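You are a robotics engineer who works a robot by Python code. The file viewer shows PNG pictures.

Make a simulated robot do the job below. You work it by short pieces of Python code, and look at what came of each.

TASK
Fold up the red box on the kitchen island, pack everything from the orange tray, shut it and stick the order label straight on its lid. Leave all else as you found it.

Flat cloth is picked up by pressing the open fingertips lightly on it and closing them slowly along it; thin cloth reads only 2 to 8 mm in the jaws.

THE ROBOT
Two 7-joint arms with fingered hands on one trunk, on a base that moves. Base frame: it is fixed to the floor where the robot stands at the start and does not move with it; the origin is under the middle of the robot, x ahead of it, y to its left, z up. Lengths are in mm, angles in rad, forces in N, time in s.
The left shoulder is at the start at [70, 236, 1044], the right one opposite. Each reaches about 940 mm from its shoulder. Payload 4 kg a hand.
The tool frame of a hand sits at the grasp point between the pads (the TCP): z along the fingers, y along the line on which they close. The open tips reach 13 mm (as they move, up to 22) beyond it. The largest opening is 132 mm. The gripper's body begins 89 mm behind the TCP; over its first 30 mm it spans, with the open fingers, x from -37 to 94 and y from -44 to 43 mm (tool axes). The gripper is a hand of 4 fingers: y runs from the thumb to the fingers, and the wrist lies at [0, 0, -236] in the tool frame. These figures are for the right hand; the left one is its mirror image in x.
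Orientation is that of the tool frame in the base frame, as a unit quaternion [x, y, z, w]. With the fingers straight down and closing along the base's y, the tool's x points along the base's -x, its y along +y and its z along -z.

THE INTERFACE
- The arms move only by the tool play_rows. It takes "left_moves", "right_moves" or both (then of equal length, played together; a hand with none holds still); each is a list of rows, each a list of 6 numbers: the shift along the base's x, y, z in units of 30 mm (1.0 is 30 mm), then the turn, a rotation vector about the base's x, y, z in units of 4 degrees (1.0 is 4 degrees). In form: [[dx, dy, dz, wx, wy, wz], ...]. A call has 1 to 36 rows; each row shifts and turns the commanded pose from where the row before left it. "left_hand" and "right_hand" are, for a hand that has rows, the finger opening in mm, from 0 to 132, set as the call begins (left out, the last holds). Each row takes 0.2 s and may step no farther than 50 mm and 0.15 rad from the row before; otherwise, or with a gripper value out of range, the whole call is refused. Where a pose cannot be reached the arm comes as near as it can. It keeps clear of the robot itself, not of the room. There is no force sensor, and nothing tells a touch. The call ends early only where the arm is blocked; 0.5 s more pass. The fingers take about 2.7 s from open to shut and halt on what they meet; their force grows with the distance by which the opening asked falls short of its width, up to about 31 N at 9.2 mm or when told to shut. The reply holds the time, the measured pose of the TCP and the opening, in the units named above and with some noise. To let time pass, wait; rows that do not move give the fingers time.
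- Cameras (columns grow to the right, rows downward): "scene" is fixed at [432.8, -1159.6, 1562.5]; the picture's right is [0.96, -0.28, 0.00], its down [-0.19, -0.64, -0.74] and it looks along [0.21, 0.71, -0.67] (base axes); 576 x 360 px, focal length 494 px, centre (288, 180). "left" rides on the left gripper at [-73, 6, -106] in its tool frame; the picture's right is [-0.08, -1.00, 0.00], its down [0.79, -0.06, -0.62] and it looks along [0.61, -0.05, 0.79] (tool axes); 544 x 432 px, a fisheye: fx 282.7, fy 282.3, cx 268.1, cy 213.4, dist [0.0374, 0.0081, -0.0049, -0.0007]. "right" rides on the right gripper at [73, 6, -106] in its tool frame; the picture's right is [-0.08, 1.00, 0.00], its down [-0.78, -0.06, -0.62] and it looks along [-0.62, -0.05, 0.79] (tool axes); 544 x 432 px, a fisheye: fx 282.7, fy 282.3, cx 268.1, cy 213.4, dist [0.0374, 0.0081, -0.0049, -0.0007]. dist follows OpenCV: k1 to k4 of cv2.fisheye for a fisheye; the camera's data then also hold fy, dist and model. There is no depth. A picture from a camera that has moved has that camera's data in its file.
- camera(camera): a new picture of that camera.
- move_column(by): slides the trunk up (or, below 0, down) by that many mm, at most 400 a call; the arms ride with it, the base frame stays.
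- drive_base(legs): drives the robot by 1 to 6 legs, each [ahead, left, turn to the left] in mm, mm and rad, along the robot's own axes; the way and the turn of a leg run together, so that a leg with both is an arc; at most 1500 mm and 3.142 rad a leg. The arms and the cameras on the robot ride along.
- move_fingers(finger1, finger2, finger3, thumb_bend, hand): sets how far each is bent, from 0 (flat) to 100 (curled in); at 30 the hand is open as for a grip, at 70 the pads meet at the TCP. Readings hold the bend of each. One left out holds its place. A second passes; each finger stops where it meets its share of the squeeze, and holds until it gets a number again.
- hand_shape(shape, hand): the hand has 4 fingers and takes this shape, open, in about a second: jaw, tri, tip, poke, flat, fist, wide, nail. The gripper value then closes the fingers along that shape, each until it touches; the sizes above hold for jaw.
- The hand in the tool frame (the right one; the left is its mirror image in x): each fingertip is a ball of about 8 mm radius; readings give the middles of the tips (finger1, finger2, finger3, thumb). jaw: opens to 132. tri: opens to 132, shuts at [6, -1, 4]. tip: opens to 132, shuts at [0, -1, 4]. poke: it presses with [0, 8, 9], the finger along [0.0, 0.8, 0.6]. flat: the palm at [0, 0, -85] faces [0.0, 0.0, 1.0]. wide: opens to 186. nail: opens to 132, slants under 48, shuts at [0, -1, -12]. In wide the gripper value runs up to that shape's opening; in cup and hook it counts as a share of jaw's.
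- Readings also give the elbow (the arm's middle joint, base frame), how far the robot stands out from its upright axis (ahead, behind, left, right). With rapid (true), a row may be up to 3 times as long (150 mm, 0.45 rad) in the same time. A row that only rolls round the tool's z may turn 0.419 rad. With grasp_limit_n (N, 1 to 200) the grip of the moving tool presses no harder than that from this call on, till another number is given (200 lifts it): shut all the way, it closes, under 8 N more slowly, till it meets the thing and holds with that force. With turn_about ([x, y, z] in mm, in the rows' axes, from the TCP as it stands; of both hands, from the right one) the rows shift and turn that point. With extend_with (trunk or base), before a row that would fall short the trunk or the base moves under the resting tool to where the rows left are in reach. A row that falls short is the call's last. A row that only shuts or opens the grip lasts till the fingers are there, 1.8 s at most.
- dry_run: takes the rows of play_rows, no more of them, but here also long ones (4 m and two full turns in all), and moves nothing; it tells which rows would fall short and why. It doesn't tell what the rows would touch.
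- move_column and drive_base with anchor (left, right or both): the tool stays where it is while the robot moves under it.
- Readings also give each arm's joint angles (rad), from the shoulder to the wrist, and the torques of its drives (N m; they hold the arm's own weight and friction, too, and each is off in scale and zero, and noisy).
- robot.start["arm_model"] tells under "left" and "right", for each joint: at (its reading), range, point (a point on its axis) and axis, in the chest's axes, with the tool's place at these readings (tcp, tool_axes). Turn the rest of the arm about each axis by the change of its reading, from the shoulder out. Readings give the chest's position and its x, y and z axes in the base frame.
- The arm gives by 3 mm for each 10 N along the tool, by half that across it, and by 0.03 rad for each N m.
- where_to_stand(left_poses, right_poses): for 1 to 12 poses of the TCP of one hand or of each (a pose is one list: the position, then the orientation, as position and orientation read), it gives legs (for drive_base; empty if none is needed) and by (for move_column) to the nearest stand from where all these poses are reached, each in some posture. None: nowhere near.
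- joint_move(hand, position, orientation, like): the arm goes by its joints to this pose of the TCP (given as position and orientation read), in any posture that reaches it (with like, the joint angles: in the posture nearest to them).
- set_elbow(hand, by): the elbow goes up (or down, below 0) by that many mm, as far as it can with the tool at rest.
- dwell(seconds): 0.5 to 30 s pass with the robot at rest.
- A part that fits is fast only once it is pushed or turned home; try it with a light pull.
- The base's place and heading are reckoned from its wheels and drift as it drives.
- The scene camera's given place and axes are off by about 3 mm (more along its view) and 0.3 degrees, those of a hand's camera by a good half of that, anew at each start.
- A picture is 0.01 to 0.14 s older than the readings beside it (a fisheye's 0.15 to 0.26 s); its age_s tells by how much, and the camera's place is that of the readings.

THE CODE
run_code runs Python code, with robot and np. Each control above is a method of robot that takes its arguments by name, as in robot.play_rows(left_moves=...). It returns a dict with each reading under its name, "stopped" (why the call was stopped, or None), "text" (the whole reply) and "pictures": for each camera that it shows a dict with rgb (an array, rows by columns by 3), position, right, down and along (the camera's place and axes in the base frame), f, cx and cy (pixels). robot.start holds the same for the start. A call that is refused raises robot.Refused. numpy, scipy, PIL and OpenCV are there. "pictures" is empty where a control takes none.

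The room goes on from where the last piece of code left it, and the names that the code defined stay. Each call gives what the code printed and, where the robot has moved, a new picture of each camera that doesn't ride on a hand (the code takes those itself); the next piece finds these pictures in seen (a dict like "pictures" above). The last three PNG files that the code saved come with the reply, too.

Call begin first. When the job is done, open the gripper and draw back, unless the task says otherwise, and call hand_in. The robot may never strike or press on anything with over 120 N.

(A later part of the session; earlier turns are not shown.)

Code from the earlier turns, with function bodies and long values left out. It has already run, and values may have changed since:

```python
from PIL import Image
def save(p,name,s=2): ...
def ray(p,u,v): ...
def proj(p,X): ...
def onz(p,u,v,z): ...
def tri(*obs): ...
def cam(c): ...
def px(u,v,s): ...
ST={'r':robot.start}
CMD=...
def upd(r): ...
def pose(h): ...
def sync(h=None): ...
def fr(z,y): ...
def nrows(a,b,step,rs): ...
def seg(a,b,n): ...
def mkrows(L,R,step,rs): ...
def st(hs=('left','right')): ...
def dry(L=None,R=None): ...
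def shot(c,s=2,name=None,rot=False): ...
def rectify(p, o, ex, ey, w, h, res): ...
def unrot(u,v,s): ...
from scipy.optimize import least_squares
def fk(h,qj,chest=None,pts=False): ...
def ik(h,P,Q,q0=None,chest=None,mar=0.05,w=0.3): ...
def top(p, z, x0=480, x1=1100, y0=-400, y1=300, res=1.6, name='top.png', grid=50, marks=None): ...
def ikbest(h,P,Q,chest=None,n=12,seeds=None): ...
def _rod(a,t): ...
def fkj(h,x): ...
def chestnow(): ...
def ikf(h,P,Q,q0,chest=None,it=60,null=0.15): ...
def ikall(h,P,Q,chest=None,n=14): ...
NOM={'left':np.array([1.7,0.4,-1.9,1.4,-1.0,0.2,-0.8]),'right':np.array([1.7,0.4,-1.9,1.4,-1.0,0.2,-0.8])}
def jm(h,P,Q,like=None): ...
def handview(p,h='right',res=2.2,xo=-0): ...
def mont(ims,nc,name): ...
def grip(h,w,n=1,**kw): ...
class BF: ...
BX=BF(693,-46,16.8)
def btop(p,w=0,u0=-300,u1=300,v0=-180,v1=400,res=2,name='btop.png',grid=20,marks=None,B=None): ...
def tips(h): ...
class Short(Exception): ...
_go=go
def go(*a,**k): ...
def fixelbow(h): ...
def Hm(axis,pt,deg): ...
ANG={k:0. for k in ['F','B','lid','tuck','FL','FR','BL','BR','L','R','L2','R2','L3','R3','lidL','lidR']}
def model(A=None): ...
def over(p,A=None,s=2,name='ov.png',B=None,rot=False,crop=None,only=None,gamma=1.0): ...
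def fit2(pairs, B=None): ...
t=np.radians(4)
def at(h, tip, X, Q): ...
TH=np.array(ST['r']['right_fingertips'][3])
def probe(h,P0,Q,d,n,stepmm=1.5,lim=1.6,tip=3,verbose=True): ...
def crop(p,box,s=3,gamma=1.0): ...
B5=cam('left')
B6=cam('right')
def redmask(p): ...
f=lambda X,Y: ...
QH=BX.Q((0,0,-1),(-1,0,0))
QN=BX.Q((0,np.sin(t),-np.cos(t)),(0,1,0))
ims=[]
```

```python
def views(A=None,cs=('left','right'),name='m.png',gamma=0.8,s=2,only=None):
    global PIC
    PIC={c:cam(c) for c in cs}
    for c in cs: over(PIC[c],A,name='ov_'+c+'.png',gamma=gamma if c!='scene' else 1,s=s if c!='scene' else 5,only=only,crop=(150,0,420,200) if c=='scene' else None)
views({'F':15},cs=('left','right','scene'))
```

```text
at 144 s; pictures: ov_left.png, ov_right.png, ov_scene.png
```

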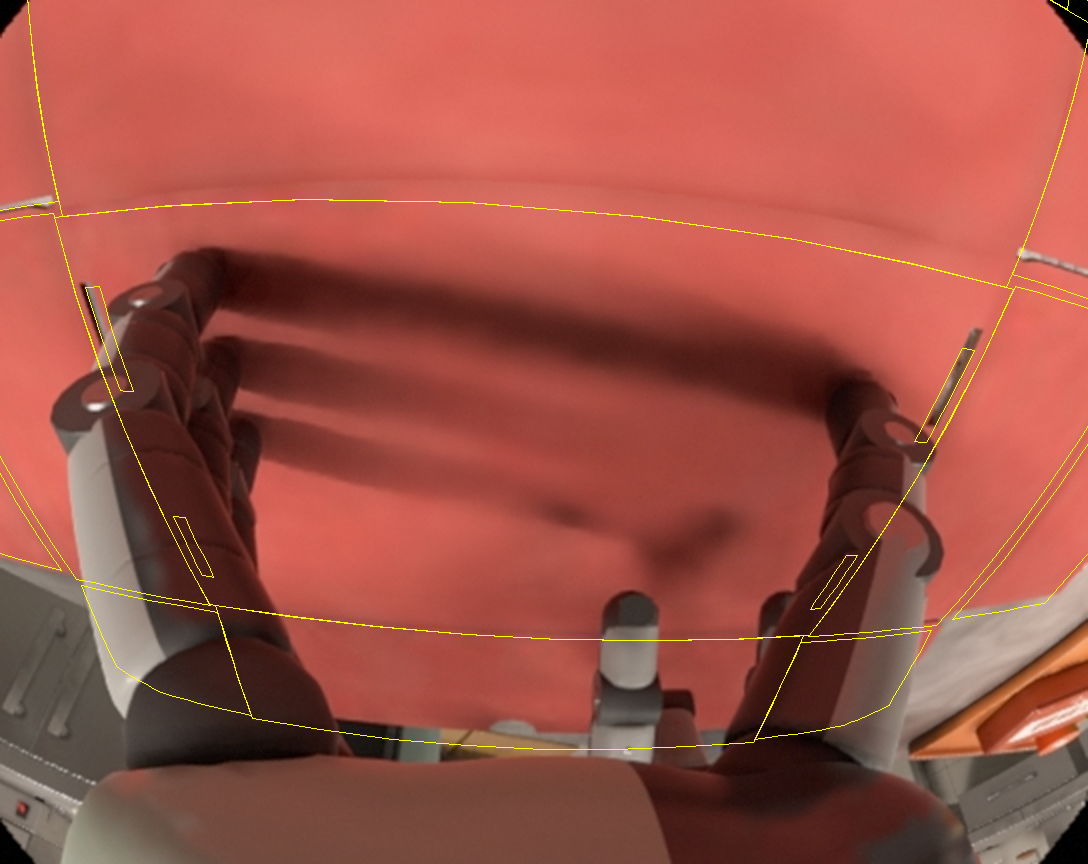

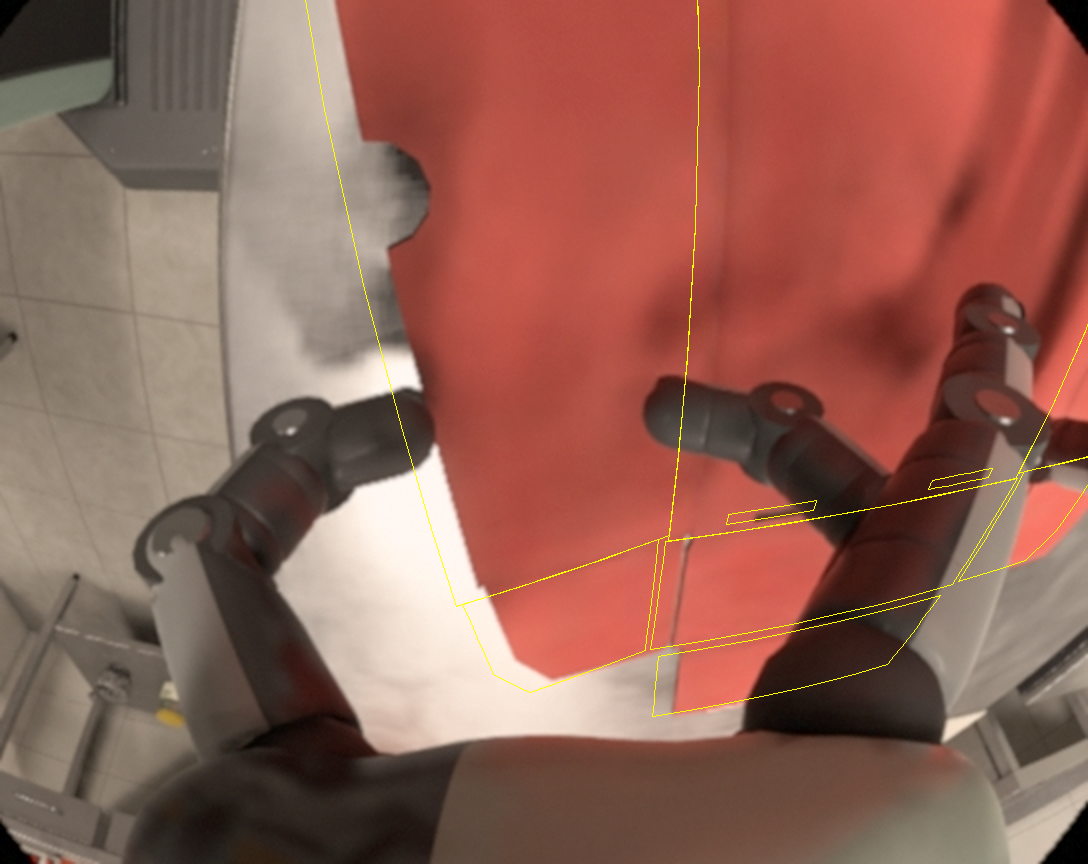

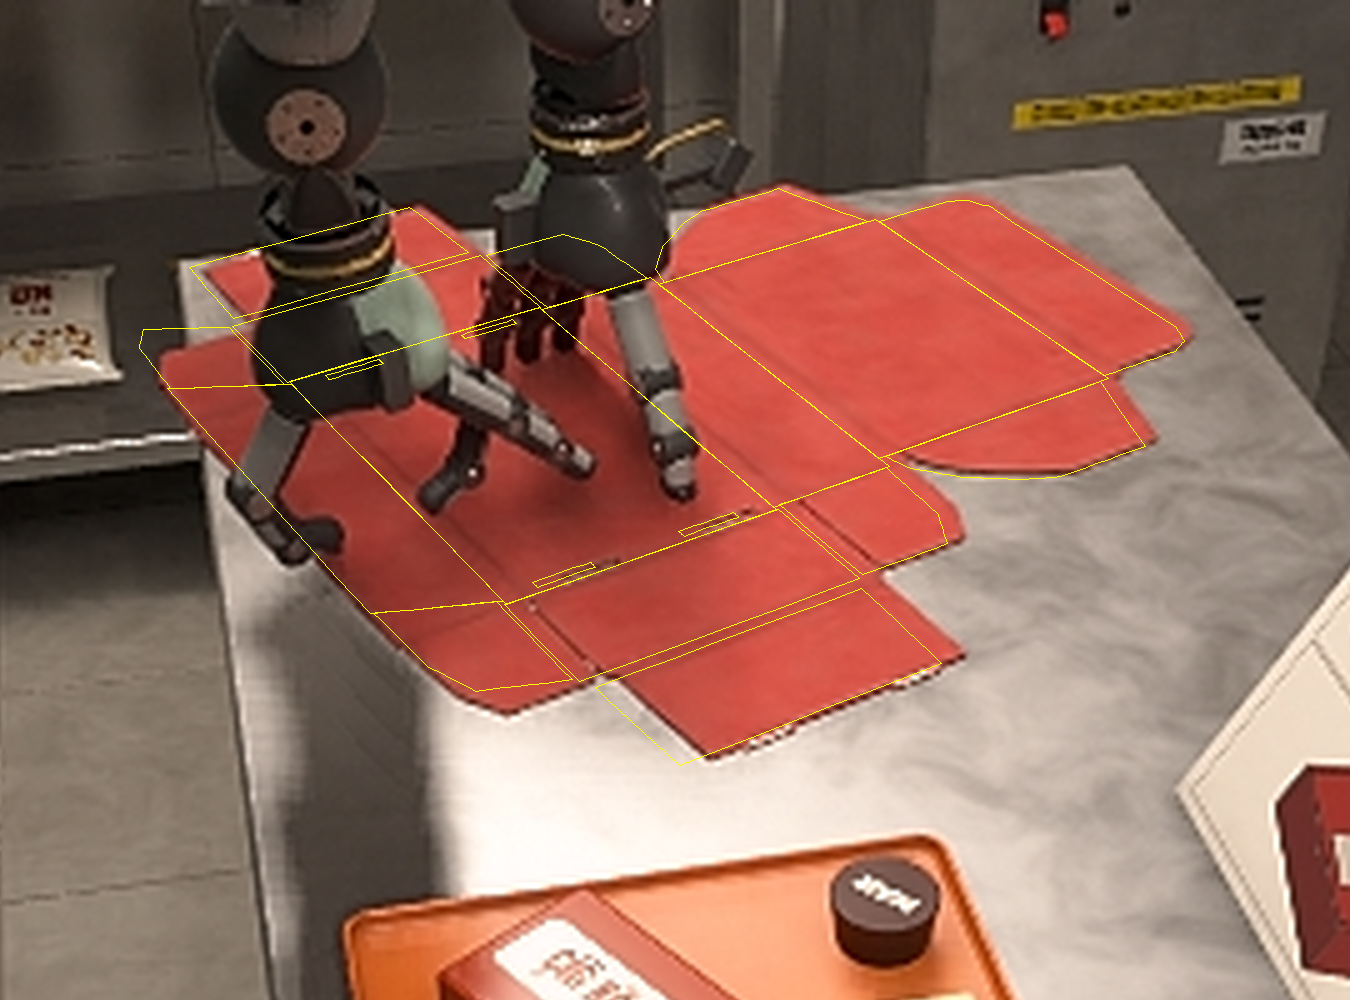

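```python
def fit(obs,free,A=None,pose_free=True,apply=True):
    # obs: (picture,(u,v) native px,panel,index)
    A=dict(ANG,**(A or {}))
    x0=[BX.o[0],BX.o[1],BX.deg]+[A[k] for k in free]
    def res(x):
        B=BF(x[0],x[1],x[2],BX.z) if pose_free else BX
        m=model(dict(A,**dict(zip(free,x[3:]))))
        r=[]
        for p,uv,n,i in obs:
            X=m[n][i] if np.isscalar(i) else m[n][list(i)].mean(0)
            r+=list(proj(p,B.P(*X))[0]-uv)
        return np.r_[r,0.01*(np.array(x)-x0)]
    s=least_squares(res,x0);print('res',np.round(s.fun[:2*len(obs)],1).tolist())
    out=dict(zip(free,np.round(s.x[3:],1)));print('pose',np.round(s.x[:3],1),out)
    if apply and pose_free: BX.set(*s.x[:3])
    return out
sc=lambda X,Y:(px(X,Y,5)[0]+150,px(X,Y,5)[1])
pr,pl,ps=PIC['right'],PIC['left'],PIC['scene']
fit([(pr,px(478,588,2),'F',2),(pr,px(515,658,2),'FR',3),(pr,px(553,679,2),'FR',2),(pr,px(674,713,2),'R3',1),(pl,px(977,329,2),'slotR0',(2,3)),(pl,px(933,423,2),'slotR0',(0,1)),(pl,px(87,284,2),'slotL0',(2,3))],['F'])
```

```text
res [-0.0, -0.0, -0.3, 0.4, -1.5, -0.0, -0.1, 1.0, -0.1, -2.1, -0.9, -0.4, 1.0, 0.1]
pose [675.3 -39.1  17.1] {'F': np.float64(6.9)}
at 144 s; pictures: none, as the robot has not moved
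```

```python
QN=BX.Q((0,np.sin(t),-np.cos(t)),(0,1,0))
def T3(u,v,w): return (at('right',TH,BX.P(u,v,w),QN),QN)
go(R=[T3(30,-172,26),T3(30,-172,6),T3(30,-158,6)],step=6,quiet=True)
print(BX.inv(tips('right'))[3])
path=[T3(30,-79-78*np.cos(np.radians(a)),1+78*np.sin(np.radians(a))) for a in (8,14,20,26,32)]
go(R=path,step=4,quiet=True)
print(BX.inv(tips('right'))[3],ST['r']['right_joint torques'])
views({'F':30},cs=('right','scene'))
```

```text
[  29.5 -158.1    6.9]
[  30.6 -144.1   43.4] [18.53, -0.94, 9.6, -0.68, 0.04, -0.09, 0.01]
at 150 s; pictures: scene, ov_right.png, ov_scene.png
```

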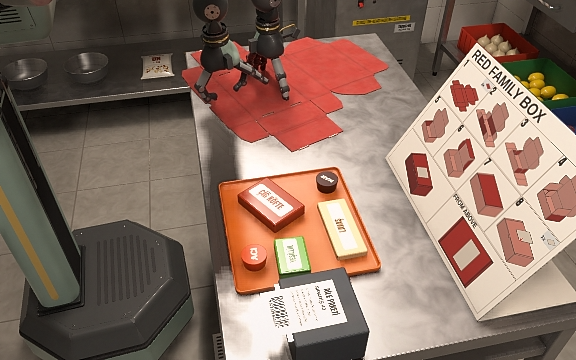

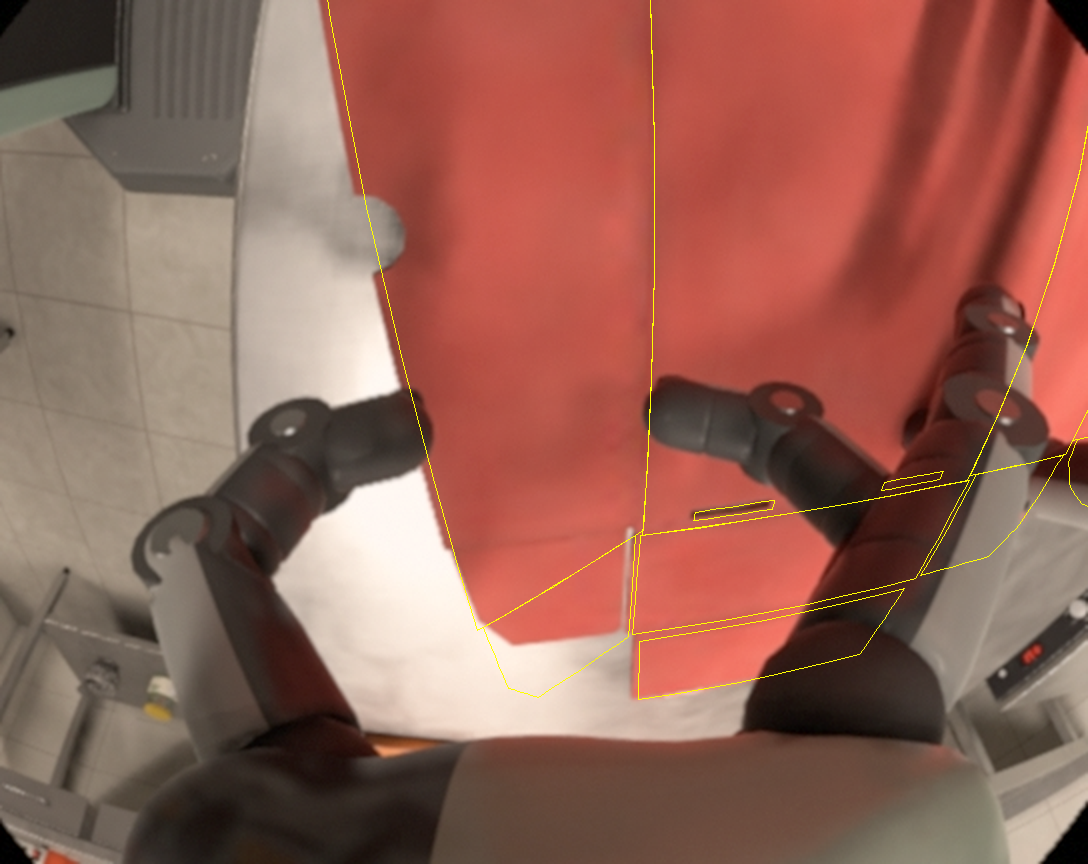

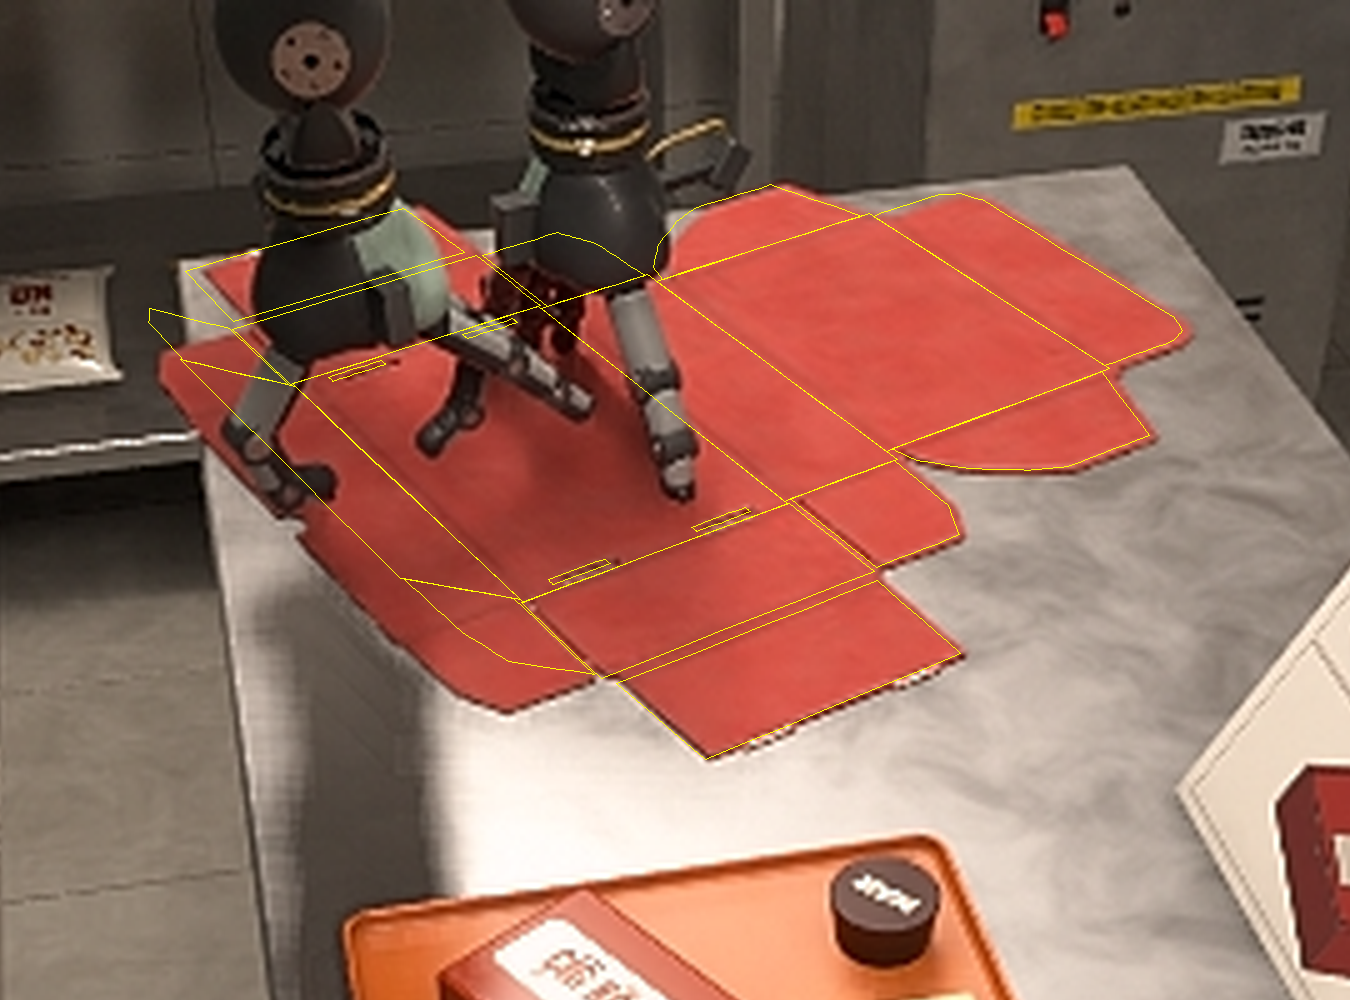

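```python
pr,ps=PIC['right'],PIC['scene']
fit([(pr,px(445,547,2),'F',2),(pr,px(479,622,2),'FR',3),(pr,px(513,645,2),'FR',2),(pr,px(632,698,2),'R3',1),(pr,px(629,529,2),'FR',0),(pr,px(694,516,2),'slotR1',(0,1)),(pr,px(774,505,2),'slotR1',(2,3))],['F'],apply=False)
fit([(ps,sc(508,712),'FR',2),(ps,sc(455,693),'FR',3),(ps,sc(708,758),'R3',1),(ps,sc(965,655),'R3',2),(ps,sc(1157,438),'lidR',5),(ps,sc(163,355),'FL',2),(ps,sc(160,383),'FL',3),(ps,sc(420,205),'L3',2)],['F'],apply=False)
```

```text
res [1.5, 0.7, 0.3, -0.8, -0.4, 0.1, -0.3, 0.9, 0.6, 0.0, -0.9, -0.8, -1.2, -0.6]
pose [676.3 -38.5  16. ] {'F': np.float64(0.8)}
res [-0.9, 0.4, 0.2, 0.7, 0.3, -0.3, 0.4, -0.4, 0.8, -0.3, -0.5, -0.2, -0.4, -0.8, 0.2, -0.2]
pose [682.  -37.3  16.2] {'F': np.float64(-1.9)}
at 150 s; pictures: none, as the robot has not moved
```

```python
BX.set(676.3,-38.5,16.0)
go(L=(BX.P(-40,20,200),BX.Q((0,0.3,-1),(-1,0,0))),lh=186,quiet=True)
go(R=(BX.P(150,-100,130),QN),quiet=True)
def nailQ(ydir,tilt=4,B=None):
    B=B or BX; y=B.D(*ydir);y/=np.linalg.norm(y);a=np.radians(tilt)
    return fr(np.array([0,0,-np.cos(a)])+y*np.sin(a),y)
Qm=nailQ((-1,0,0));Qp=nailQ((0,-1,0))
go(R=[(BX.P(220,-20,130),Qm),(BX.P(235,60,110),Qp)])
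TH=np.array(ST['r']['right_fingertips'][3]);print(TH)
go(R=(at('right',TH,BX.P(238,95,20),Qp),Qp))
probe('right',at('right',TH,BX.P(238,95,11),Qp),Qp,(0,0,-1),7,lim=1.2)
```

```text
right pos [ 799.1 -248.6  972.8] err [ 0.3 -0.7  0.8] rerr [0.2 0.1 0.2] z [-0.07, -0.02, -1.0] y [-0.96, -0.28, 0.07] w 43.5 nail q [1.83, 0.19, -2.38, 0.88, -1.19, 0.7, -1.16]
[  0.  -31.6 -13.2]
right pos [ 802.9 -251.7  873.6] err [ 0.9 -1.7  2.6] rerr [0.2 0.1 0.2] z [-0.07, -0.02, -1.0] y [-0.96, -0.28, 0.07] w 43.5 nail q [1.61, 0.15, -2.34, 0.68, -1.13, 0.62, -1.22]
1 -1.5 [241.9  93.2   9.9] [  0.  -31.6 -13.2] [25.5 -0.6  5.1 -4.4]
2 0.5 [239.8  95.   10.4] [  0.  -31.6 -13.2] [25.8 -1.5  4.6 -4.8]
3 -1.1 [240.2  97.1   7.4] [  0.  -31.6 -13.2] [25.3 -0.5  4.6 -4.4]
4 0.1 [240.1  97.3   7.1] [  0.  -31.6 -13.2] [23.9 -1.6  4.9 -4.4]
5 1.0 [240.3  96.2   6.6] [  0.  -31.6 -13.2] [21.3 -0.6  4.2 -3.6]
6 3.7 [241.3  95.6   6.8] [  0.5 -31.3 -12.2] [19.6 -1.   3.5 -3.3]
at 166 s; pictures: scene
```

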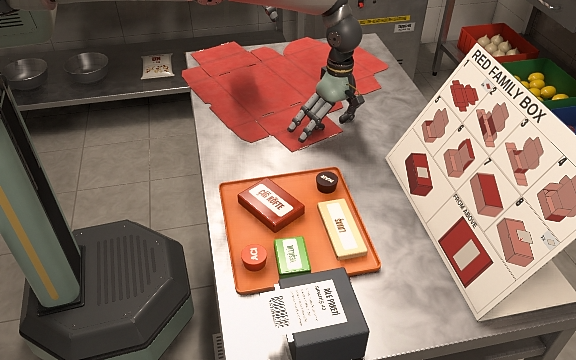

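```python
def arcpush(a0,a1,IC=(-120,80),p0=(238,83),w=3.5):
    for a in np.linspace(a0,a1,int(abs(a1-a0)/2)+1):
        c,s=np.cos(np.radians(-a)),np.sin(np.radians(-a));d=np.array(p0)-IC
        p=np.array(IC)+np.array([c*d[0]-s*d[1],s*d[0]+c*d[1]])
        Q=nailQ((-np.sin(np.radians(a)),-np.cos(np.radians(a)),0))
        go(R=(at('right',TH,BX.P(p[0],p[1],w),Q),Q),step=5,quiet=True)
        print(a,BX.inv(tips('right'))[3],pose('right')[0]-CMD['right'][0])
arcpush(0,12)
B5=cam('left');_=btop(B5,res=2,name='b1.png',v0=-240,v1=300)
```

```text
0.0 [238.2  87.4   7.6] [3.  0.2 5.1]
2.0 [238.4  72.7   8.1] [ 2.7 -0.   4.6]
4.0 [237.9  60.1   7.7] [ 2.6 -0.1  4.3]
6.0 [237.4  46.    9. ] [ 1.1 -0.8  5.5]
8.0 [234.2  34.2   7.7] [1.3 0.9 4. ]
10.0 [233.4  22.9   7.3] [ 1.4 -0.5  4.5]
12.0 [232.2  11.1   7.9] [ 3.1 -0.1  6.5]
at 173 s; pictures: scene, b1.png
```

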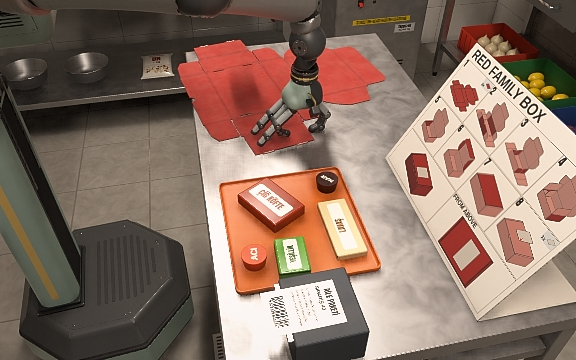

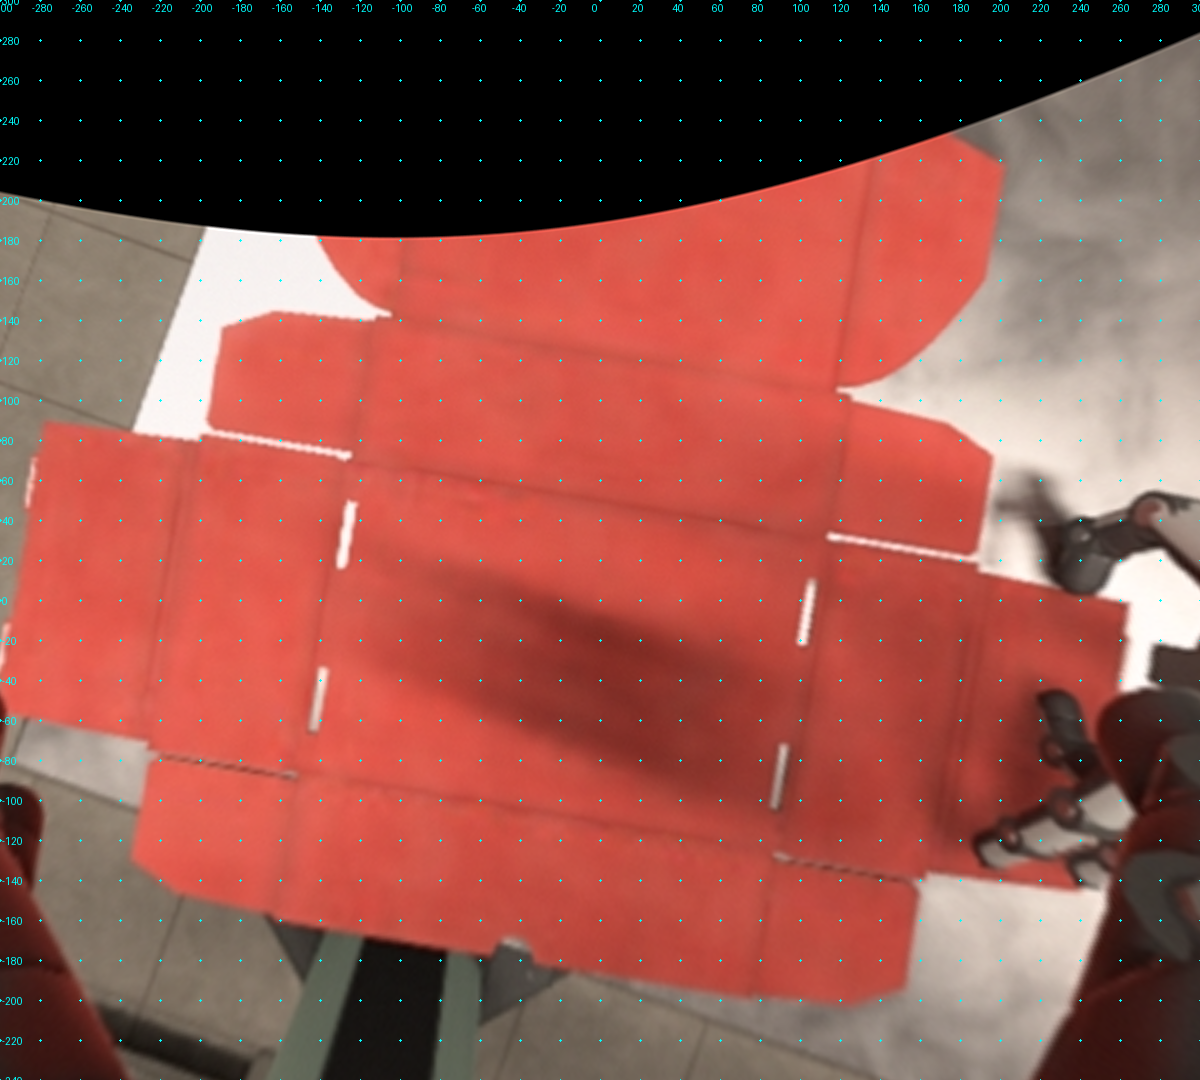

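```python
arcpush(14,26,w=4.5)
go(R=(CMD['right'][0]+[6,0,90],None),quiet=True)
B5=cam('left');_=btop(B5,res=2,name='b1.png',v0=-240,v1=300)
```

```text
14.0 [230.3  -3.    6.6] [ 1.5 -1.6  4. ]
16.0 [228.2 -17.5   7. ] [-0.6 -3.1  4.6]
18.0 [224.  -27.3   8.2] [ 1.4 -1.8  5.6]
20.0 [218.4 -38.6   6.7] [0.9 0.5 4.4]
22.0 [214.5 -50.2   5.7] [ 1.1 -0.1  3.4]
24.0 [210.1 -61.9   6.5] [ 1.1 -0.6  4.2]
26.0 [205.8 -72.5   8.4] [ 2.  -2.3  5.8]
at 181 s; pictures: scene, b1.png
```

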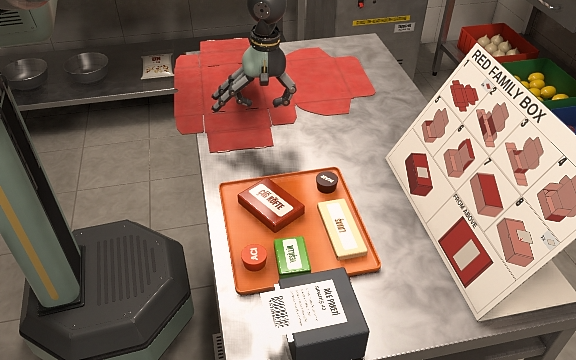

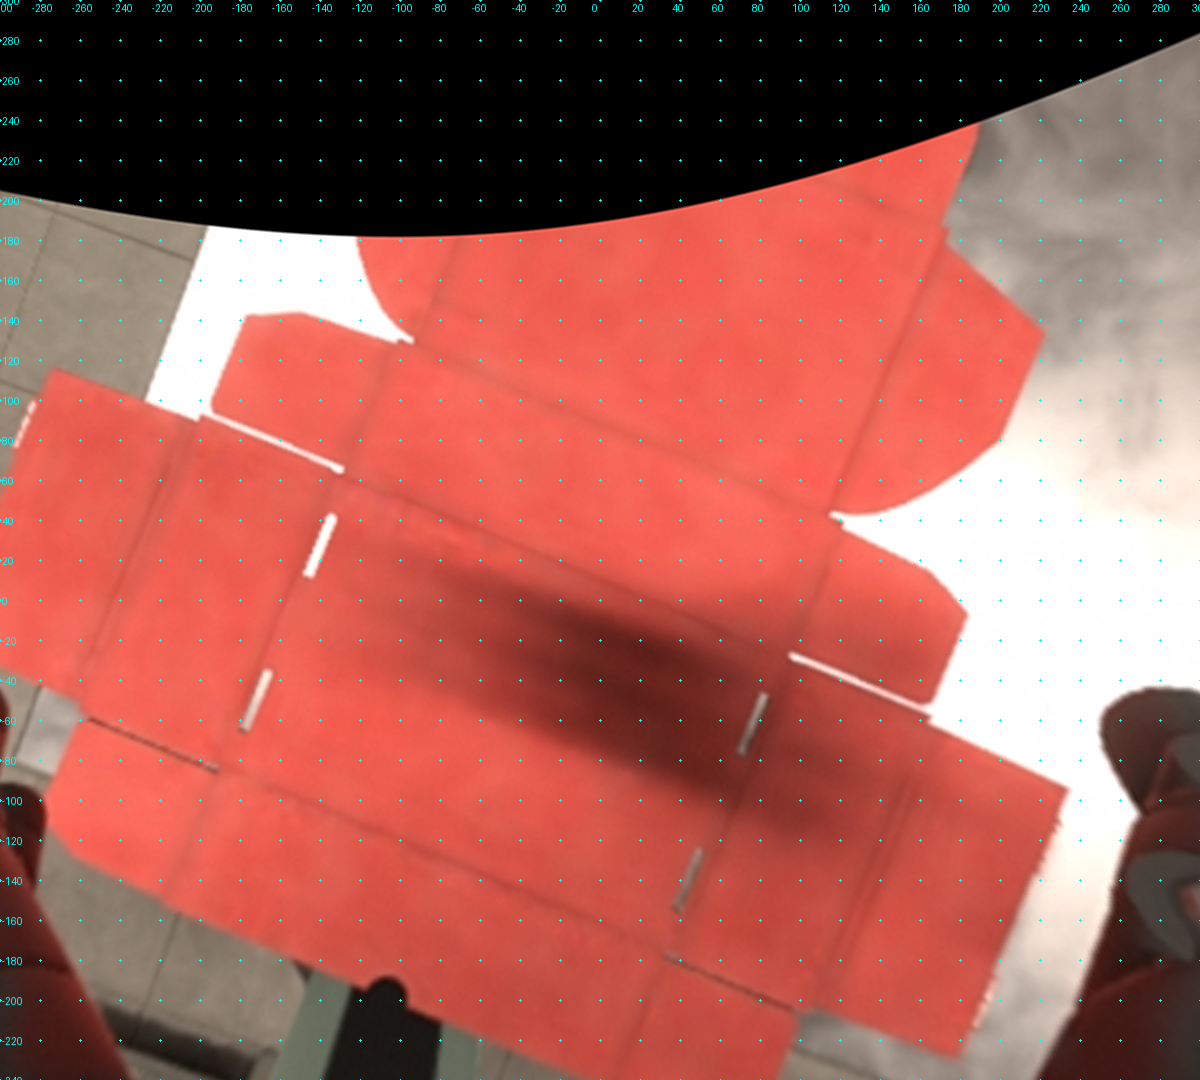

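```python
f=lambda X,Y:(X/2-300,300-Y/2)
fit2([((-117.5,42.5),f(320,545)),((-117.5,-42.5),f(255,701)),((117.5,42.5),f(753,723)),((117.5,-42.5),f(688,879))])
TE=BF(612,-35,-4.5,862)
for u in(-120,0,120): print('table edge in box frame',BX.inv(TE.P(u,-113)))
print('left edge',BX.inv(TE.P(-251,0)),BX.inv(TE.P(-251,250)))
upd(robot.hand_shape(shape='jaw',hand='right'))
def tiltQ(d,deg,fing_low=True,B=None):
    # hand leaning so that it points along horizontal direction d (box frame) by deg from straight down
    B=B or BX; d=B.D(*d);d/=np.linalg.norm(d);a=np.radians(deg)
    z=d*np.sin(a)+np.array([0,0,-np.cos(a)]); y=d*np.cos(a)+np.array([0,0,np.sin(a)])
    return fr(z,-y if fing_low else y)
FT=np.array([0,74,5.])
Q=tiltQ((0,1,0),50)
for X in [(60,-140,-25),(60,-90,45),(60,-50,40)]:
    P=at('right',FT,BX.P(*X),Q);print(P,ikf('right',P,Q,ST['r']['right_joint angles']))
r=dry(R=[(at('right',FT,BX.P(100,-190,80),Q),Q),(at('right',FT,BX.P(60,-190,-25),Q),Q),(at('right',FT,BX.P(60,-140,-25),Q),Q)])
```

```text
res [[0.5, -0.5], [0.3, 0.1], [-0.3, -0.1], [-0.5, 0.5]]
box [609.2  -7.8 862. ] -6.38
table edge in box frame [ -89.5 -111.1    0. ]
table edge in box frame [  30.4 -107.2    0. ]
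table edge in box frame [ 150.4 -103.2    0. ]
left edge [-224.1   -2.5    0. ] [-232.3  247.4    0. ]
[506.9 -56.7 896.9] (array([ 1.7, -0.4, -2.4,  2.2, -1.5, -0.6,  1.7]), np.float64(103.4199528174592), np.float64(0.0), array([ 503.4, -100.1, 1311.6]))
[556.6 -62.3 966.9] (array([ 2. , -0.4, -2.3,  2.3, -1.5, -0.5,  1.4]), np.float64(15.330148871323379), np.float64(0.0), array([ 481.1,  -97. , 1401.3]))
[596.3 -66.7 961.9] (array([ 2. , -0.3, -2.3,  2.2, -1.4, -0.6,  1.2]), np.float64(2.022072986068479e-13), np.float64(0.055524236029653284), array([ 490.1, -115.6, 1402.4]))
right hand would fall short: row 3, 4, 5, 6, 7, 8 (row 3: joint 4, 5 at its end (1 is at the shoulder); short by 3.0 mm and 0.017 rad; another posture of the arm reaches the last pose; with extend_with the robot looks for a place from which the rows are in reach)
right fingertips at the last pose, as now bent (base frame): [[461.0, -76.0, 837.0], [467.0, -54.0, 839.0], [466.0, -30.0, 837.0], [557.0, -64.0, 951.0]]
at 182 s; pictures: scene
```

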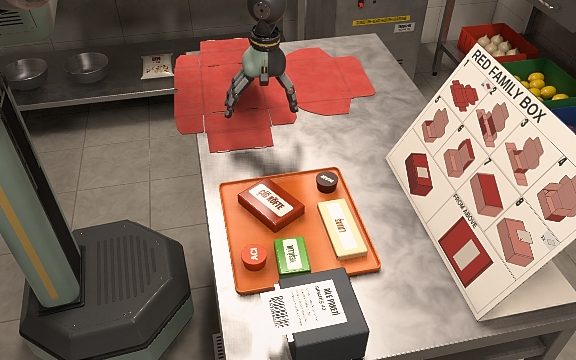

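```python
def margin(h,P,Q,chest):
    best=(-9,None)
    for j7 in(-2,0,2):
        s=NOM[h].copy();s[6]=j7
        x,e,m,el=ikf(h,P,Q,s,chest,it=40)
        mm=m if e<2 else -e/100
        if mm>best[0]:best=(mm,x)
    return best
for bx,bz in((124,1280),(60,1280),(10,1280),(10,1200),(60,1200)):
    ch=(np.array([bx,-23,bz]),np.eye(3));out=[]
    for tl in(30,45):
        Q=tiltQ((0,1,0),tl)
        for X in [(60,-180,-25),(60,-50,40)]:
            out.append(round(margin('right',at('right',FT,BX.P(*X),Q),Q,ch)[0],2))
    QH=BX.Q((0,0,-1),(-1,0,0))
    out.append(round(margin('left',BX.P(-40,20,14),QH,ch)[0],2))
    Q=BX.Q((0,0,-1),(0,-1,0))
    out.append(round(margin('right',BX.P(60,120,60),Q,ch)[0],2))
    print(bx,bz,out)
```

```text
124 1280 [np.float64(0.12), np.float64(0.32), np.float64(-0.9), np.float64(0.17), np.float64(0.4), np.float64(0.36)]
60 1280 [np.float64(0.24), np.float64(0.34), np.float64(-0.16), np.float64(0.23), np.float64(0.38), np.float64(0.32)]
10 1280 [np.float64(0.28), np.float64(0.36), np.float64(0.08), np.float64(0.27), np.float64(0.37), np.float64(-0.64)]
10 1200 [np.float64(0.32), np.float64(0.36), np.float64(0.12), np.float64(0.3), np.float64(0.35), np.float64(-0.53)]
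60 1200 [np.float64(0.24), np.float64(0.36), np.float64(-0.03), np.float64(0.28), np.float64(0.38), np.float64(0.29)]
at 182 s; pictures: none, as the robot has not moved
```

```python
upd(robot.hand_shape(shape='jaw',hand='left'))
QH=BX.Q((0,0,-1),(-1,0,0))
go(L=(BX.P(-55,12,60),QH),lh=70,quiet=True)
go(L=(BX.P(-55,12,11),QH),step=12)
Q30=tiltQ((0,1,0),30)
go(R=(BX.P(110,-130,100),Q30),rh=50)
grip('right',50,4)
FT=np.array(ST['r']['right_fingertips'][1]);print(ST['r']['right_fingertips'])
def F3(u,v,w,Q=None): Q=Q or Q30; return (at('right',FT,BX.P(u,v,w),Q),Q)
go(R=[F3(70,-178,50),F3(70,-178,-17),F3(70,-140,-17)],step=15)
print(BX.inv(tips('right')))
go(R=[F3(70,-136,0),F3(70,-130,22)],step=8)
views({'F':35},cs=('right','scene'))
```

```text
left pos [630.2  46.6 877.5] err [2.9 1.1 4.5] rerr [ 0.4 -0.3 -0. ] z [0.0, 0.01, -1.0] y [0.11, 0.99, 0.01] w 69.3 jaw q [1.79, 0.21, -2.21, 1.68, -0.96, 0.15, -1.81]
!! ['right hand out of reach, approached as far as the arm can: row 6 (row 6: joint 4, 5 at its end (1 is at the shoulder); short by 3.0 mm and 0.017 rad)']
right pos [ 495.2 -126.1  959.7] err [0. 0. 0.] rerr [0. 0. 0.] z [0.41, -0.04, -0.91] y [-0.9, 0.11, -0.41] w 50.1 jaw q [1.85, 0.22, -2.0, 2.52, -1.45, -0.43, 0.85]
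Traceback (most recent call last):
  File "code39", line 7, in <module>
    go(R=(BX.P(110,-130,100),Q30),rh=50)
    ~~^^^^^^^^^^^^^^^^^^^^^^^^^^^^^^^^^^
  File "code20", line 5, in go
    if not _go(*a,**k): raise Short()
                        ^^^^^^^^^^^^^
Short
at 189 s; pictures: scene
```

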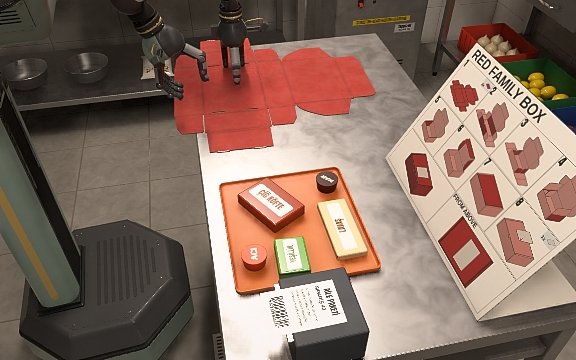

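```python
go(L=(BX.P(-55,12,60),QH),quiet=True)
r=upd(robot.drive_base(legs=[[-65,0,0]])); print(r['robot x, y, heading']); sync()
go(L=(BX.P(-10,10,200),BX.Q((0,0.4,-1),(-1,0,0))),lh=132,R=(BX.P(160,-150,120),Q30))
B5=cam('left');_=btop(B5,res=3,name='b1.png',v0=-170,v1=170,u0=-220,u1=220)
```

```text
[53.1, -23.7, 0.007]
!! ['right hand out of reach, approached as far as the arm can: row 1 (row 1: joint 4, 5 at its end (1 is at the shoulder); short by 6.0 mm and 0.017 rad)']
left pos [575.1  36.7 949.9] err [0. 0. 0.] rerr [0. 0. 0.] z [0.08, -0.0, -1.0] y [0.11, 0.99, 0.0] w 88.8 jaw q [1.93, 0.25, -2.13, 1.78, -1.03, 0.17, -1.75]
right pos [ 431.9 -128.8  961. ] err [0. 0. 0.] rerr [0. 0. 0.] z [0.42, -0.05, -0.91] y [-0.9, 0.11, -0.42] w 50.0 jaw q [1.85, 0.22, -2.0, 2.52, -1.46, -0.43, 0.86]
Traceback (most recent call last):
  File "code40", line 4, in <module>
    go(L=(BX.P(-10,10,200),BX.Q((0,0.4,-1),(-1,0,0))),lh=132,R=(BX.P(160,-150,120),Q30))
    ~~^^^^^^^^^^^^^^^^^^^^^^^^^^^^^^^^^^^^^^^^^^^^^^^^^^^^^^^^^^^^^^^^^^^^^^^^^^^^^^^^^^
  File "code20", line 5, in go
    if not _go(*a,**k): raise Short()
                        ^^^^^^^^^^^^^
Short
at 193 s; pictures: scene
```

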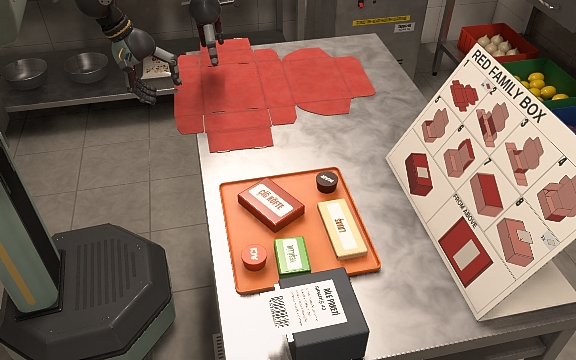

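```python
def chk(L=None,R=None,step=35,rs=0.12):
    if isinstance(L,tuple):L=[L]
    if isinstance(R,tuple):R=[R]
    rows,cur=mkrows(L,R,step,rs)
    if len(next(iter(rows.values())))>36: rows,cur=mkrows(L,R,45,0.14)
    if len(next(iter(rows.values())))>36: rows,cur=mkrows(L,R,100,0.35)
    r=robot.dry_run(**{k+'_moves':v for k,v in rows.items()})
    ok='every row is in reach' in r['text']
    if not ok: print('DRY:',[l for l in r['text'].split('\n') if 'fingertips' not in l])
    return ok
def go(L=None,R=None,check=True,**k):
    if check and not chk(L,R): raise Short('dry')
    if not _go(L,R,**k): raise Short()
    return True
go(R=(BX.P(120,-120,70),None))
go(L=(BX.P(-10,10,200),BX.Q((0,0.4,-1),(-1,0,0))),lh=132,R=(BX.P(130,-130,70),Q30))
B5=cam('left');_=btop(B5,res=3,name='b1.png',v0=-170,v1=170,u0=-220,u1=220)
```

```text
right pos [ 478.9 -112.4  931.3] err [ 2.2  1.3 -0.7] rerr [-0.1  0.1 -0. ] z [0.42, -0.05, -0.91] y [-0.9, 0.11, -0.42] w 50.0 jaw q [1.87, 0.21, -2.12, 2.33, -1.27, -0.46, 0.64]
left pos [ 620.9    2.7 1062.1] err [0.6 1.7 0.1] rerr [-0.  -0.  -0.3] z [0.37, -0.04, -0.93] y [0.12, 0.99, -0.0] w 131.5 jaw q [2.13, 0.24, -2.02, 1.87, -1.09, 0.05, -1.65]
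right pos [ 464.8 -121.2  933.3] err [-0.8  1.3  1.3] rerr [-0.1  0.3 -0.1] z [0.49, -0.06, -0.87] y [-0.86, 0.1, -0.5] w 50.0 jaw q [1.93, 0.09, -2.19, 2.42, -1.3, -0.54, 0.84]
at 196 s; pictures: scene, b1.png
```

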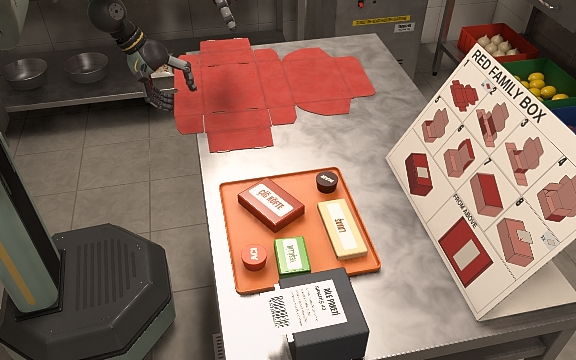

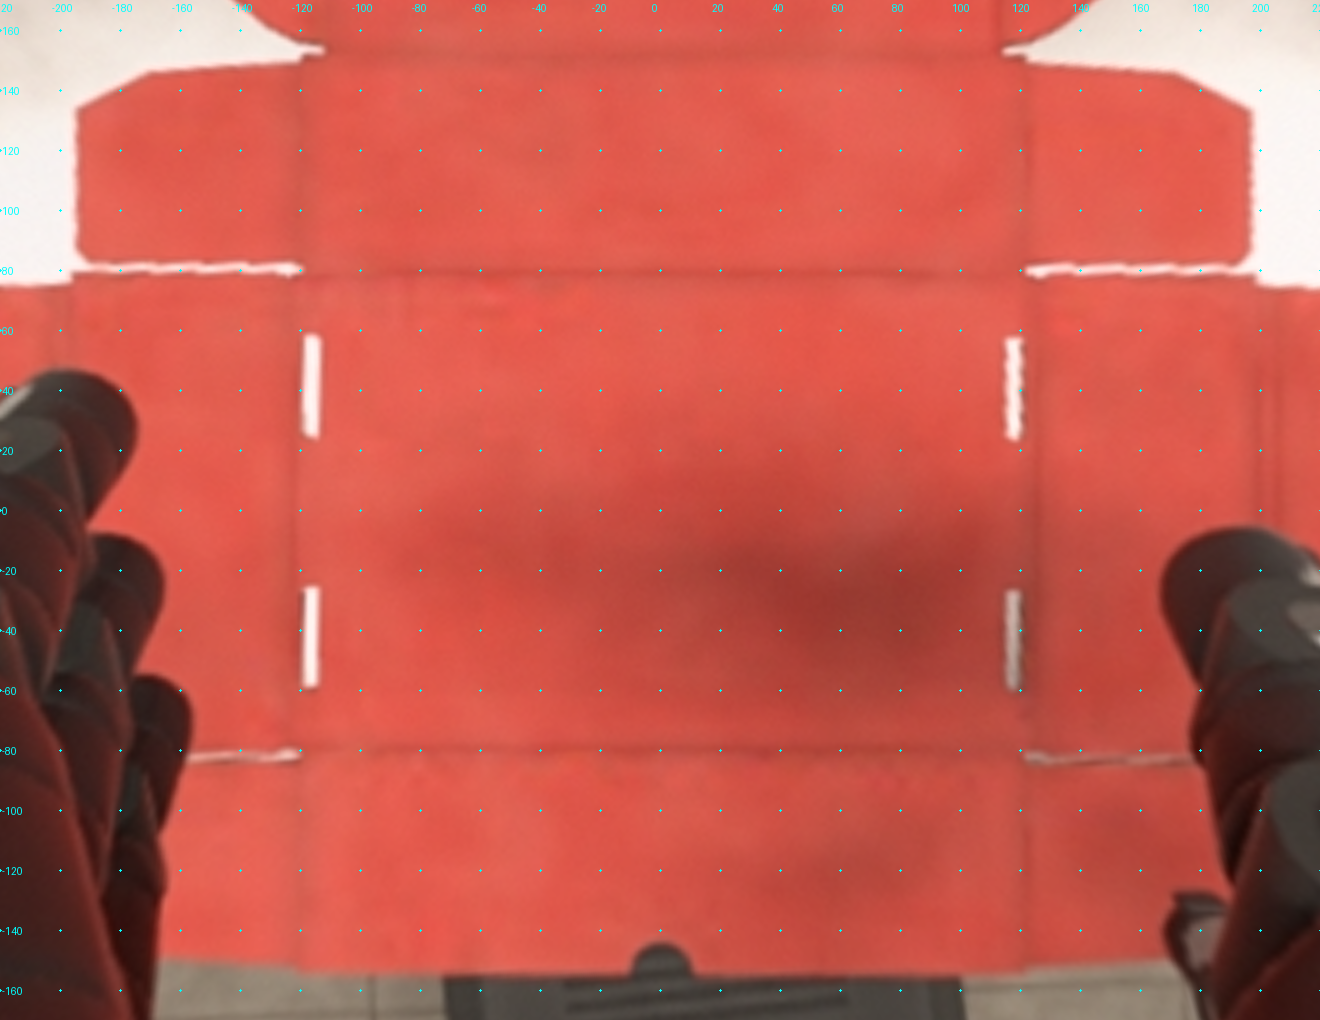

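```python
f=lambda X,Y:(X/3-220,170-Y/3)
fit2([((-117.5,42.5),f(312,386)),((-117.5,-42.5),f(310,637)),((117.5,42.5),f(1014,388)),((117.5,-42.5),f(1013,639))])
QH=BX.Q((0,0,-1),(-1,0,0));Q30=tiltQ((0,1,0),30)
go(L=(BX.P(-55,12,60),QH),lh=70,quiet=True)
go(L=(BX.P(-55,12,11),QH),step=12)
FT=np.array(ST['r']['right_fingertips'][1]);print(ST['r']['right_fingertips'])
def F3(u,v,w,Q=None): Q=Q or Q30; return (at('right',FT,BX.P(u,v,w),Q),Q)
go(R=[F3(70,-176,40),F3(70,-176,-17),F3(70,-142,-17)],step=15)
print(BX.inv(tips('right')),ST['r']['right_joint torques'])
go(R=[F3(70,-138,0),F3(70,-132,22)],step=8)
print(BX.inv(tips('right')),ST['r']['right_joint torques'])
views({'F':35},cs=('right','scene'))
```

```text
res [[0.6, -0.7], [0.2, 0.6], [-0.4, -0.6], [-0.4, 0.7]]
box [608.3  -8.4 862. ] -6.56
left pos [627.   46.2 878. ] err [0.5 1.4 5. ] rerr [ 0.3 -0.4 -0.1] z [0.01, 0.01, -1.0] y [0.12, 0.99, 0.01] w 70.3 jaw q [1.77, 0.15, -2.22, 1.43, -0.98, 0.27, -1.96]
[[23.4, 32.3, 5.1], [-0.4, 32.9, 5.3], [-23.4, 33.1, 5.2], [-0.1, -35.1, 3.4]]
right pos [483.9 -65.3 867.3] err [-1.  -0.2  1.3] rerr [-0.1  0.3  0.1] z [0.49, -0.06, -0.87] y [-0.86, 0.1, -0.5] w 50.0 jaw q [1.79, -0.1, -2.28, 2.14, -1.19, -0.57, 0.77]
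[[  94.2 -142.6  -15.1]
 [  70.4 -143.1  -15.6]
 [  47.4 -143.3  -15.7]
 [  70.5  -85.    19.8]] [16.66, 0.09, 7.01, 0.49, -0.74, -0.43, 0.04]
right pos [492.6 -65.  903.3] err [-2.2  1.3 -1.7] rerr [-0.2  0.2  0.2] z [0.49, -0.06, -0.87] y [-0.86, 0.09, -0.5] w 51.2 jaw q [1.88, -0.04, -2.21, 2.19, -1.22, -0.5, 0.75]
[[  92.8 -135.2   18.5]
 [  69.6 -135.4   19.4]
 [  46.5 -135.5   20.4]
 [  69.1  -76.4   55.8]] [18.75, 1.02, 8.04, -1.62, -1.24, -1.08, 0.11]
at 204 s; pictures: scene, ov_right.png, ov_scene.png
```

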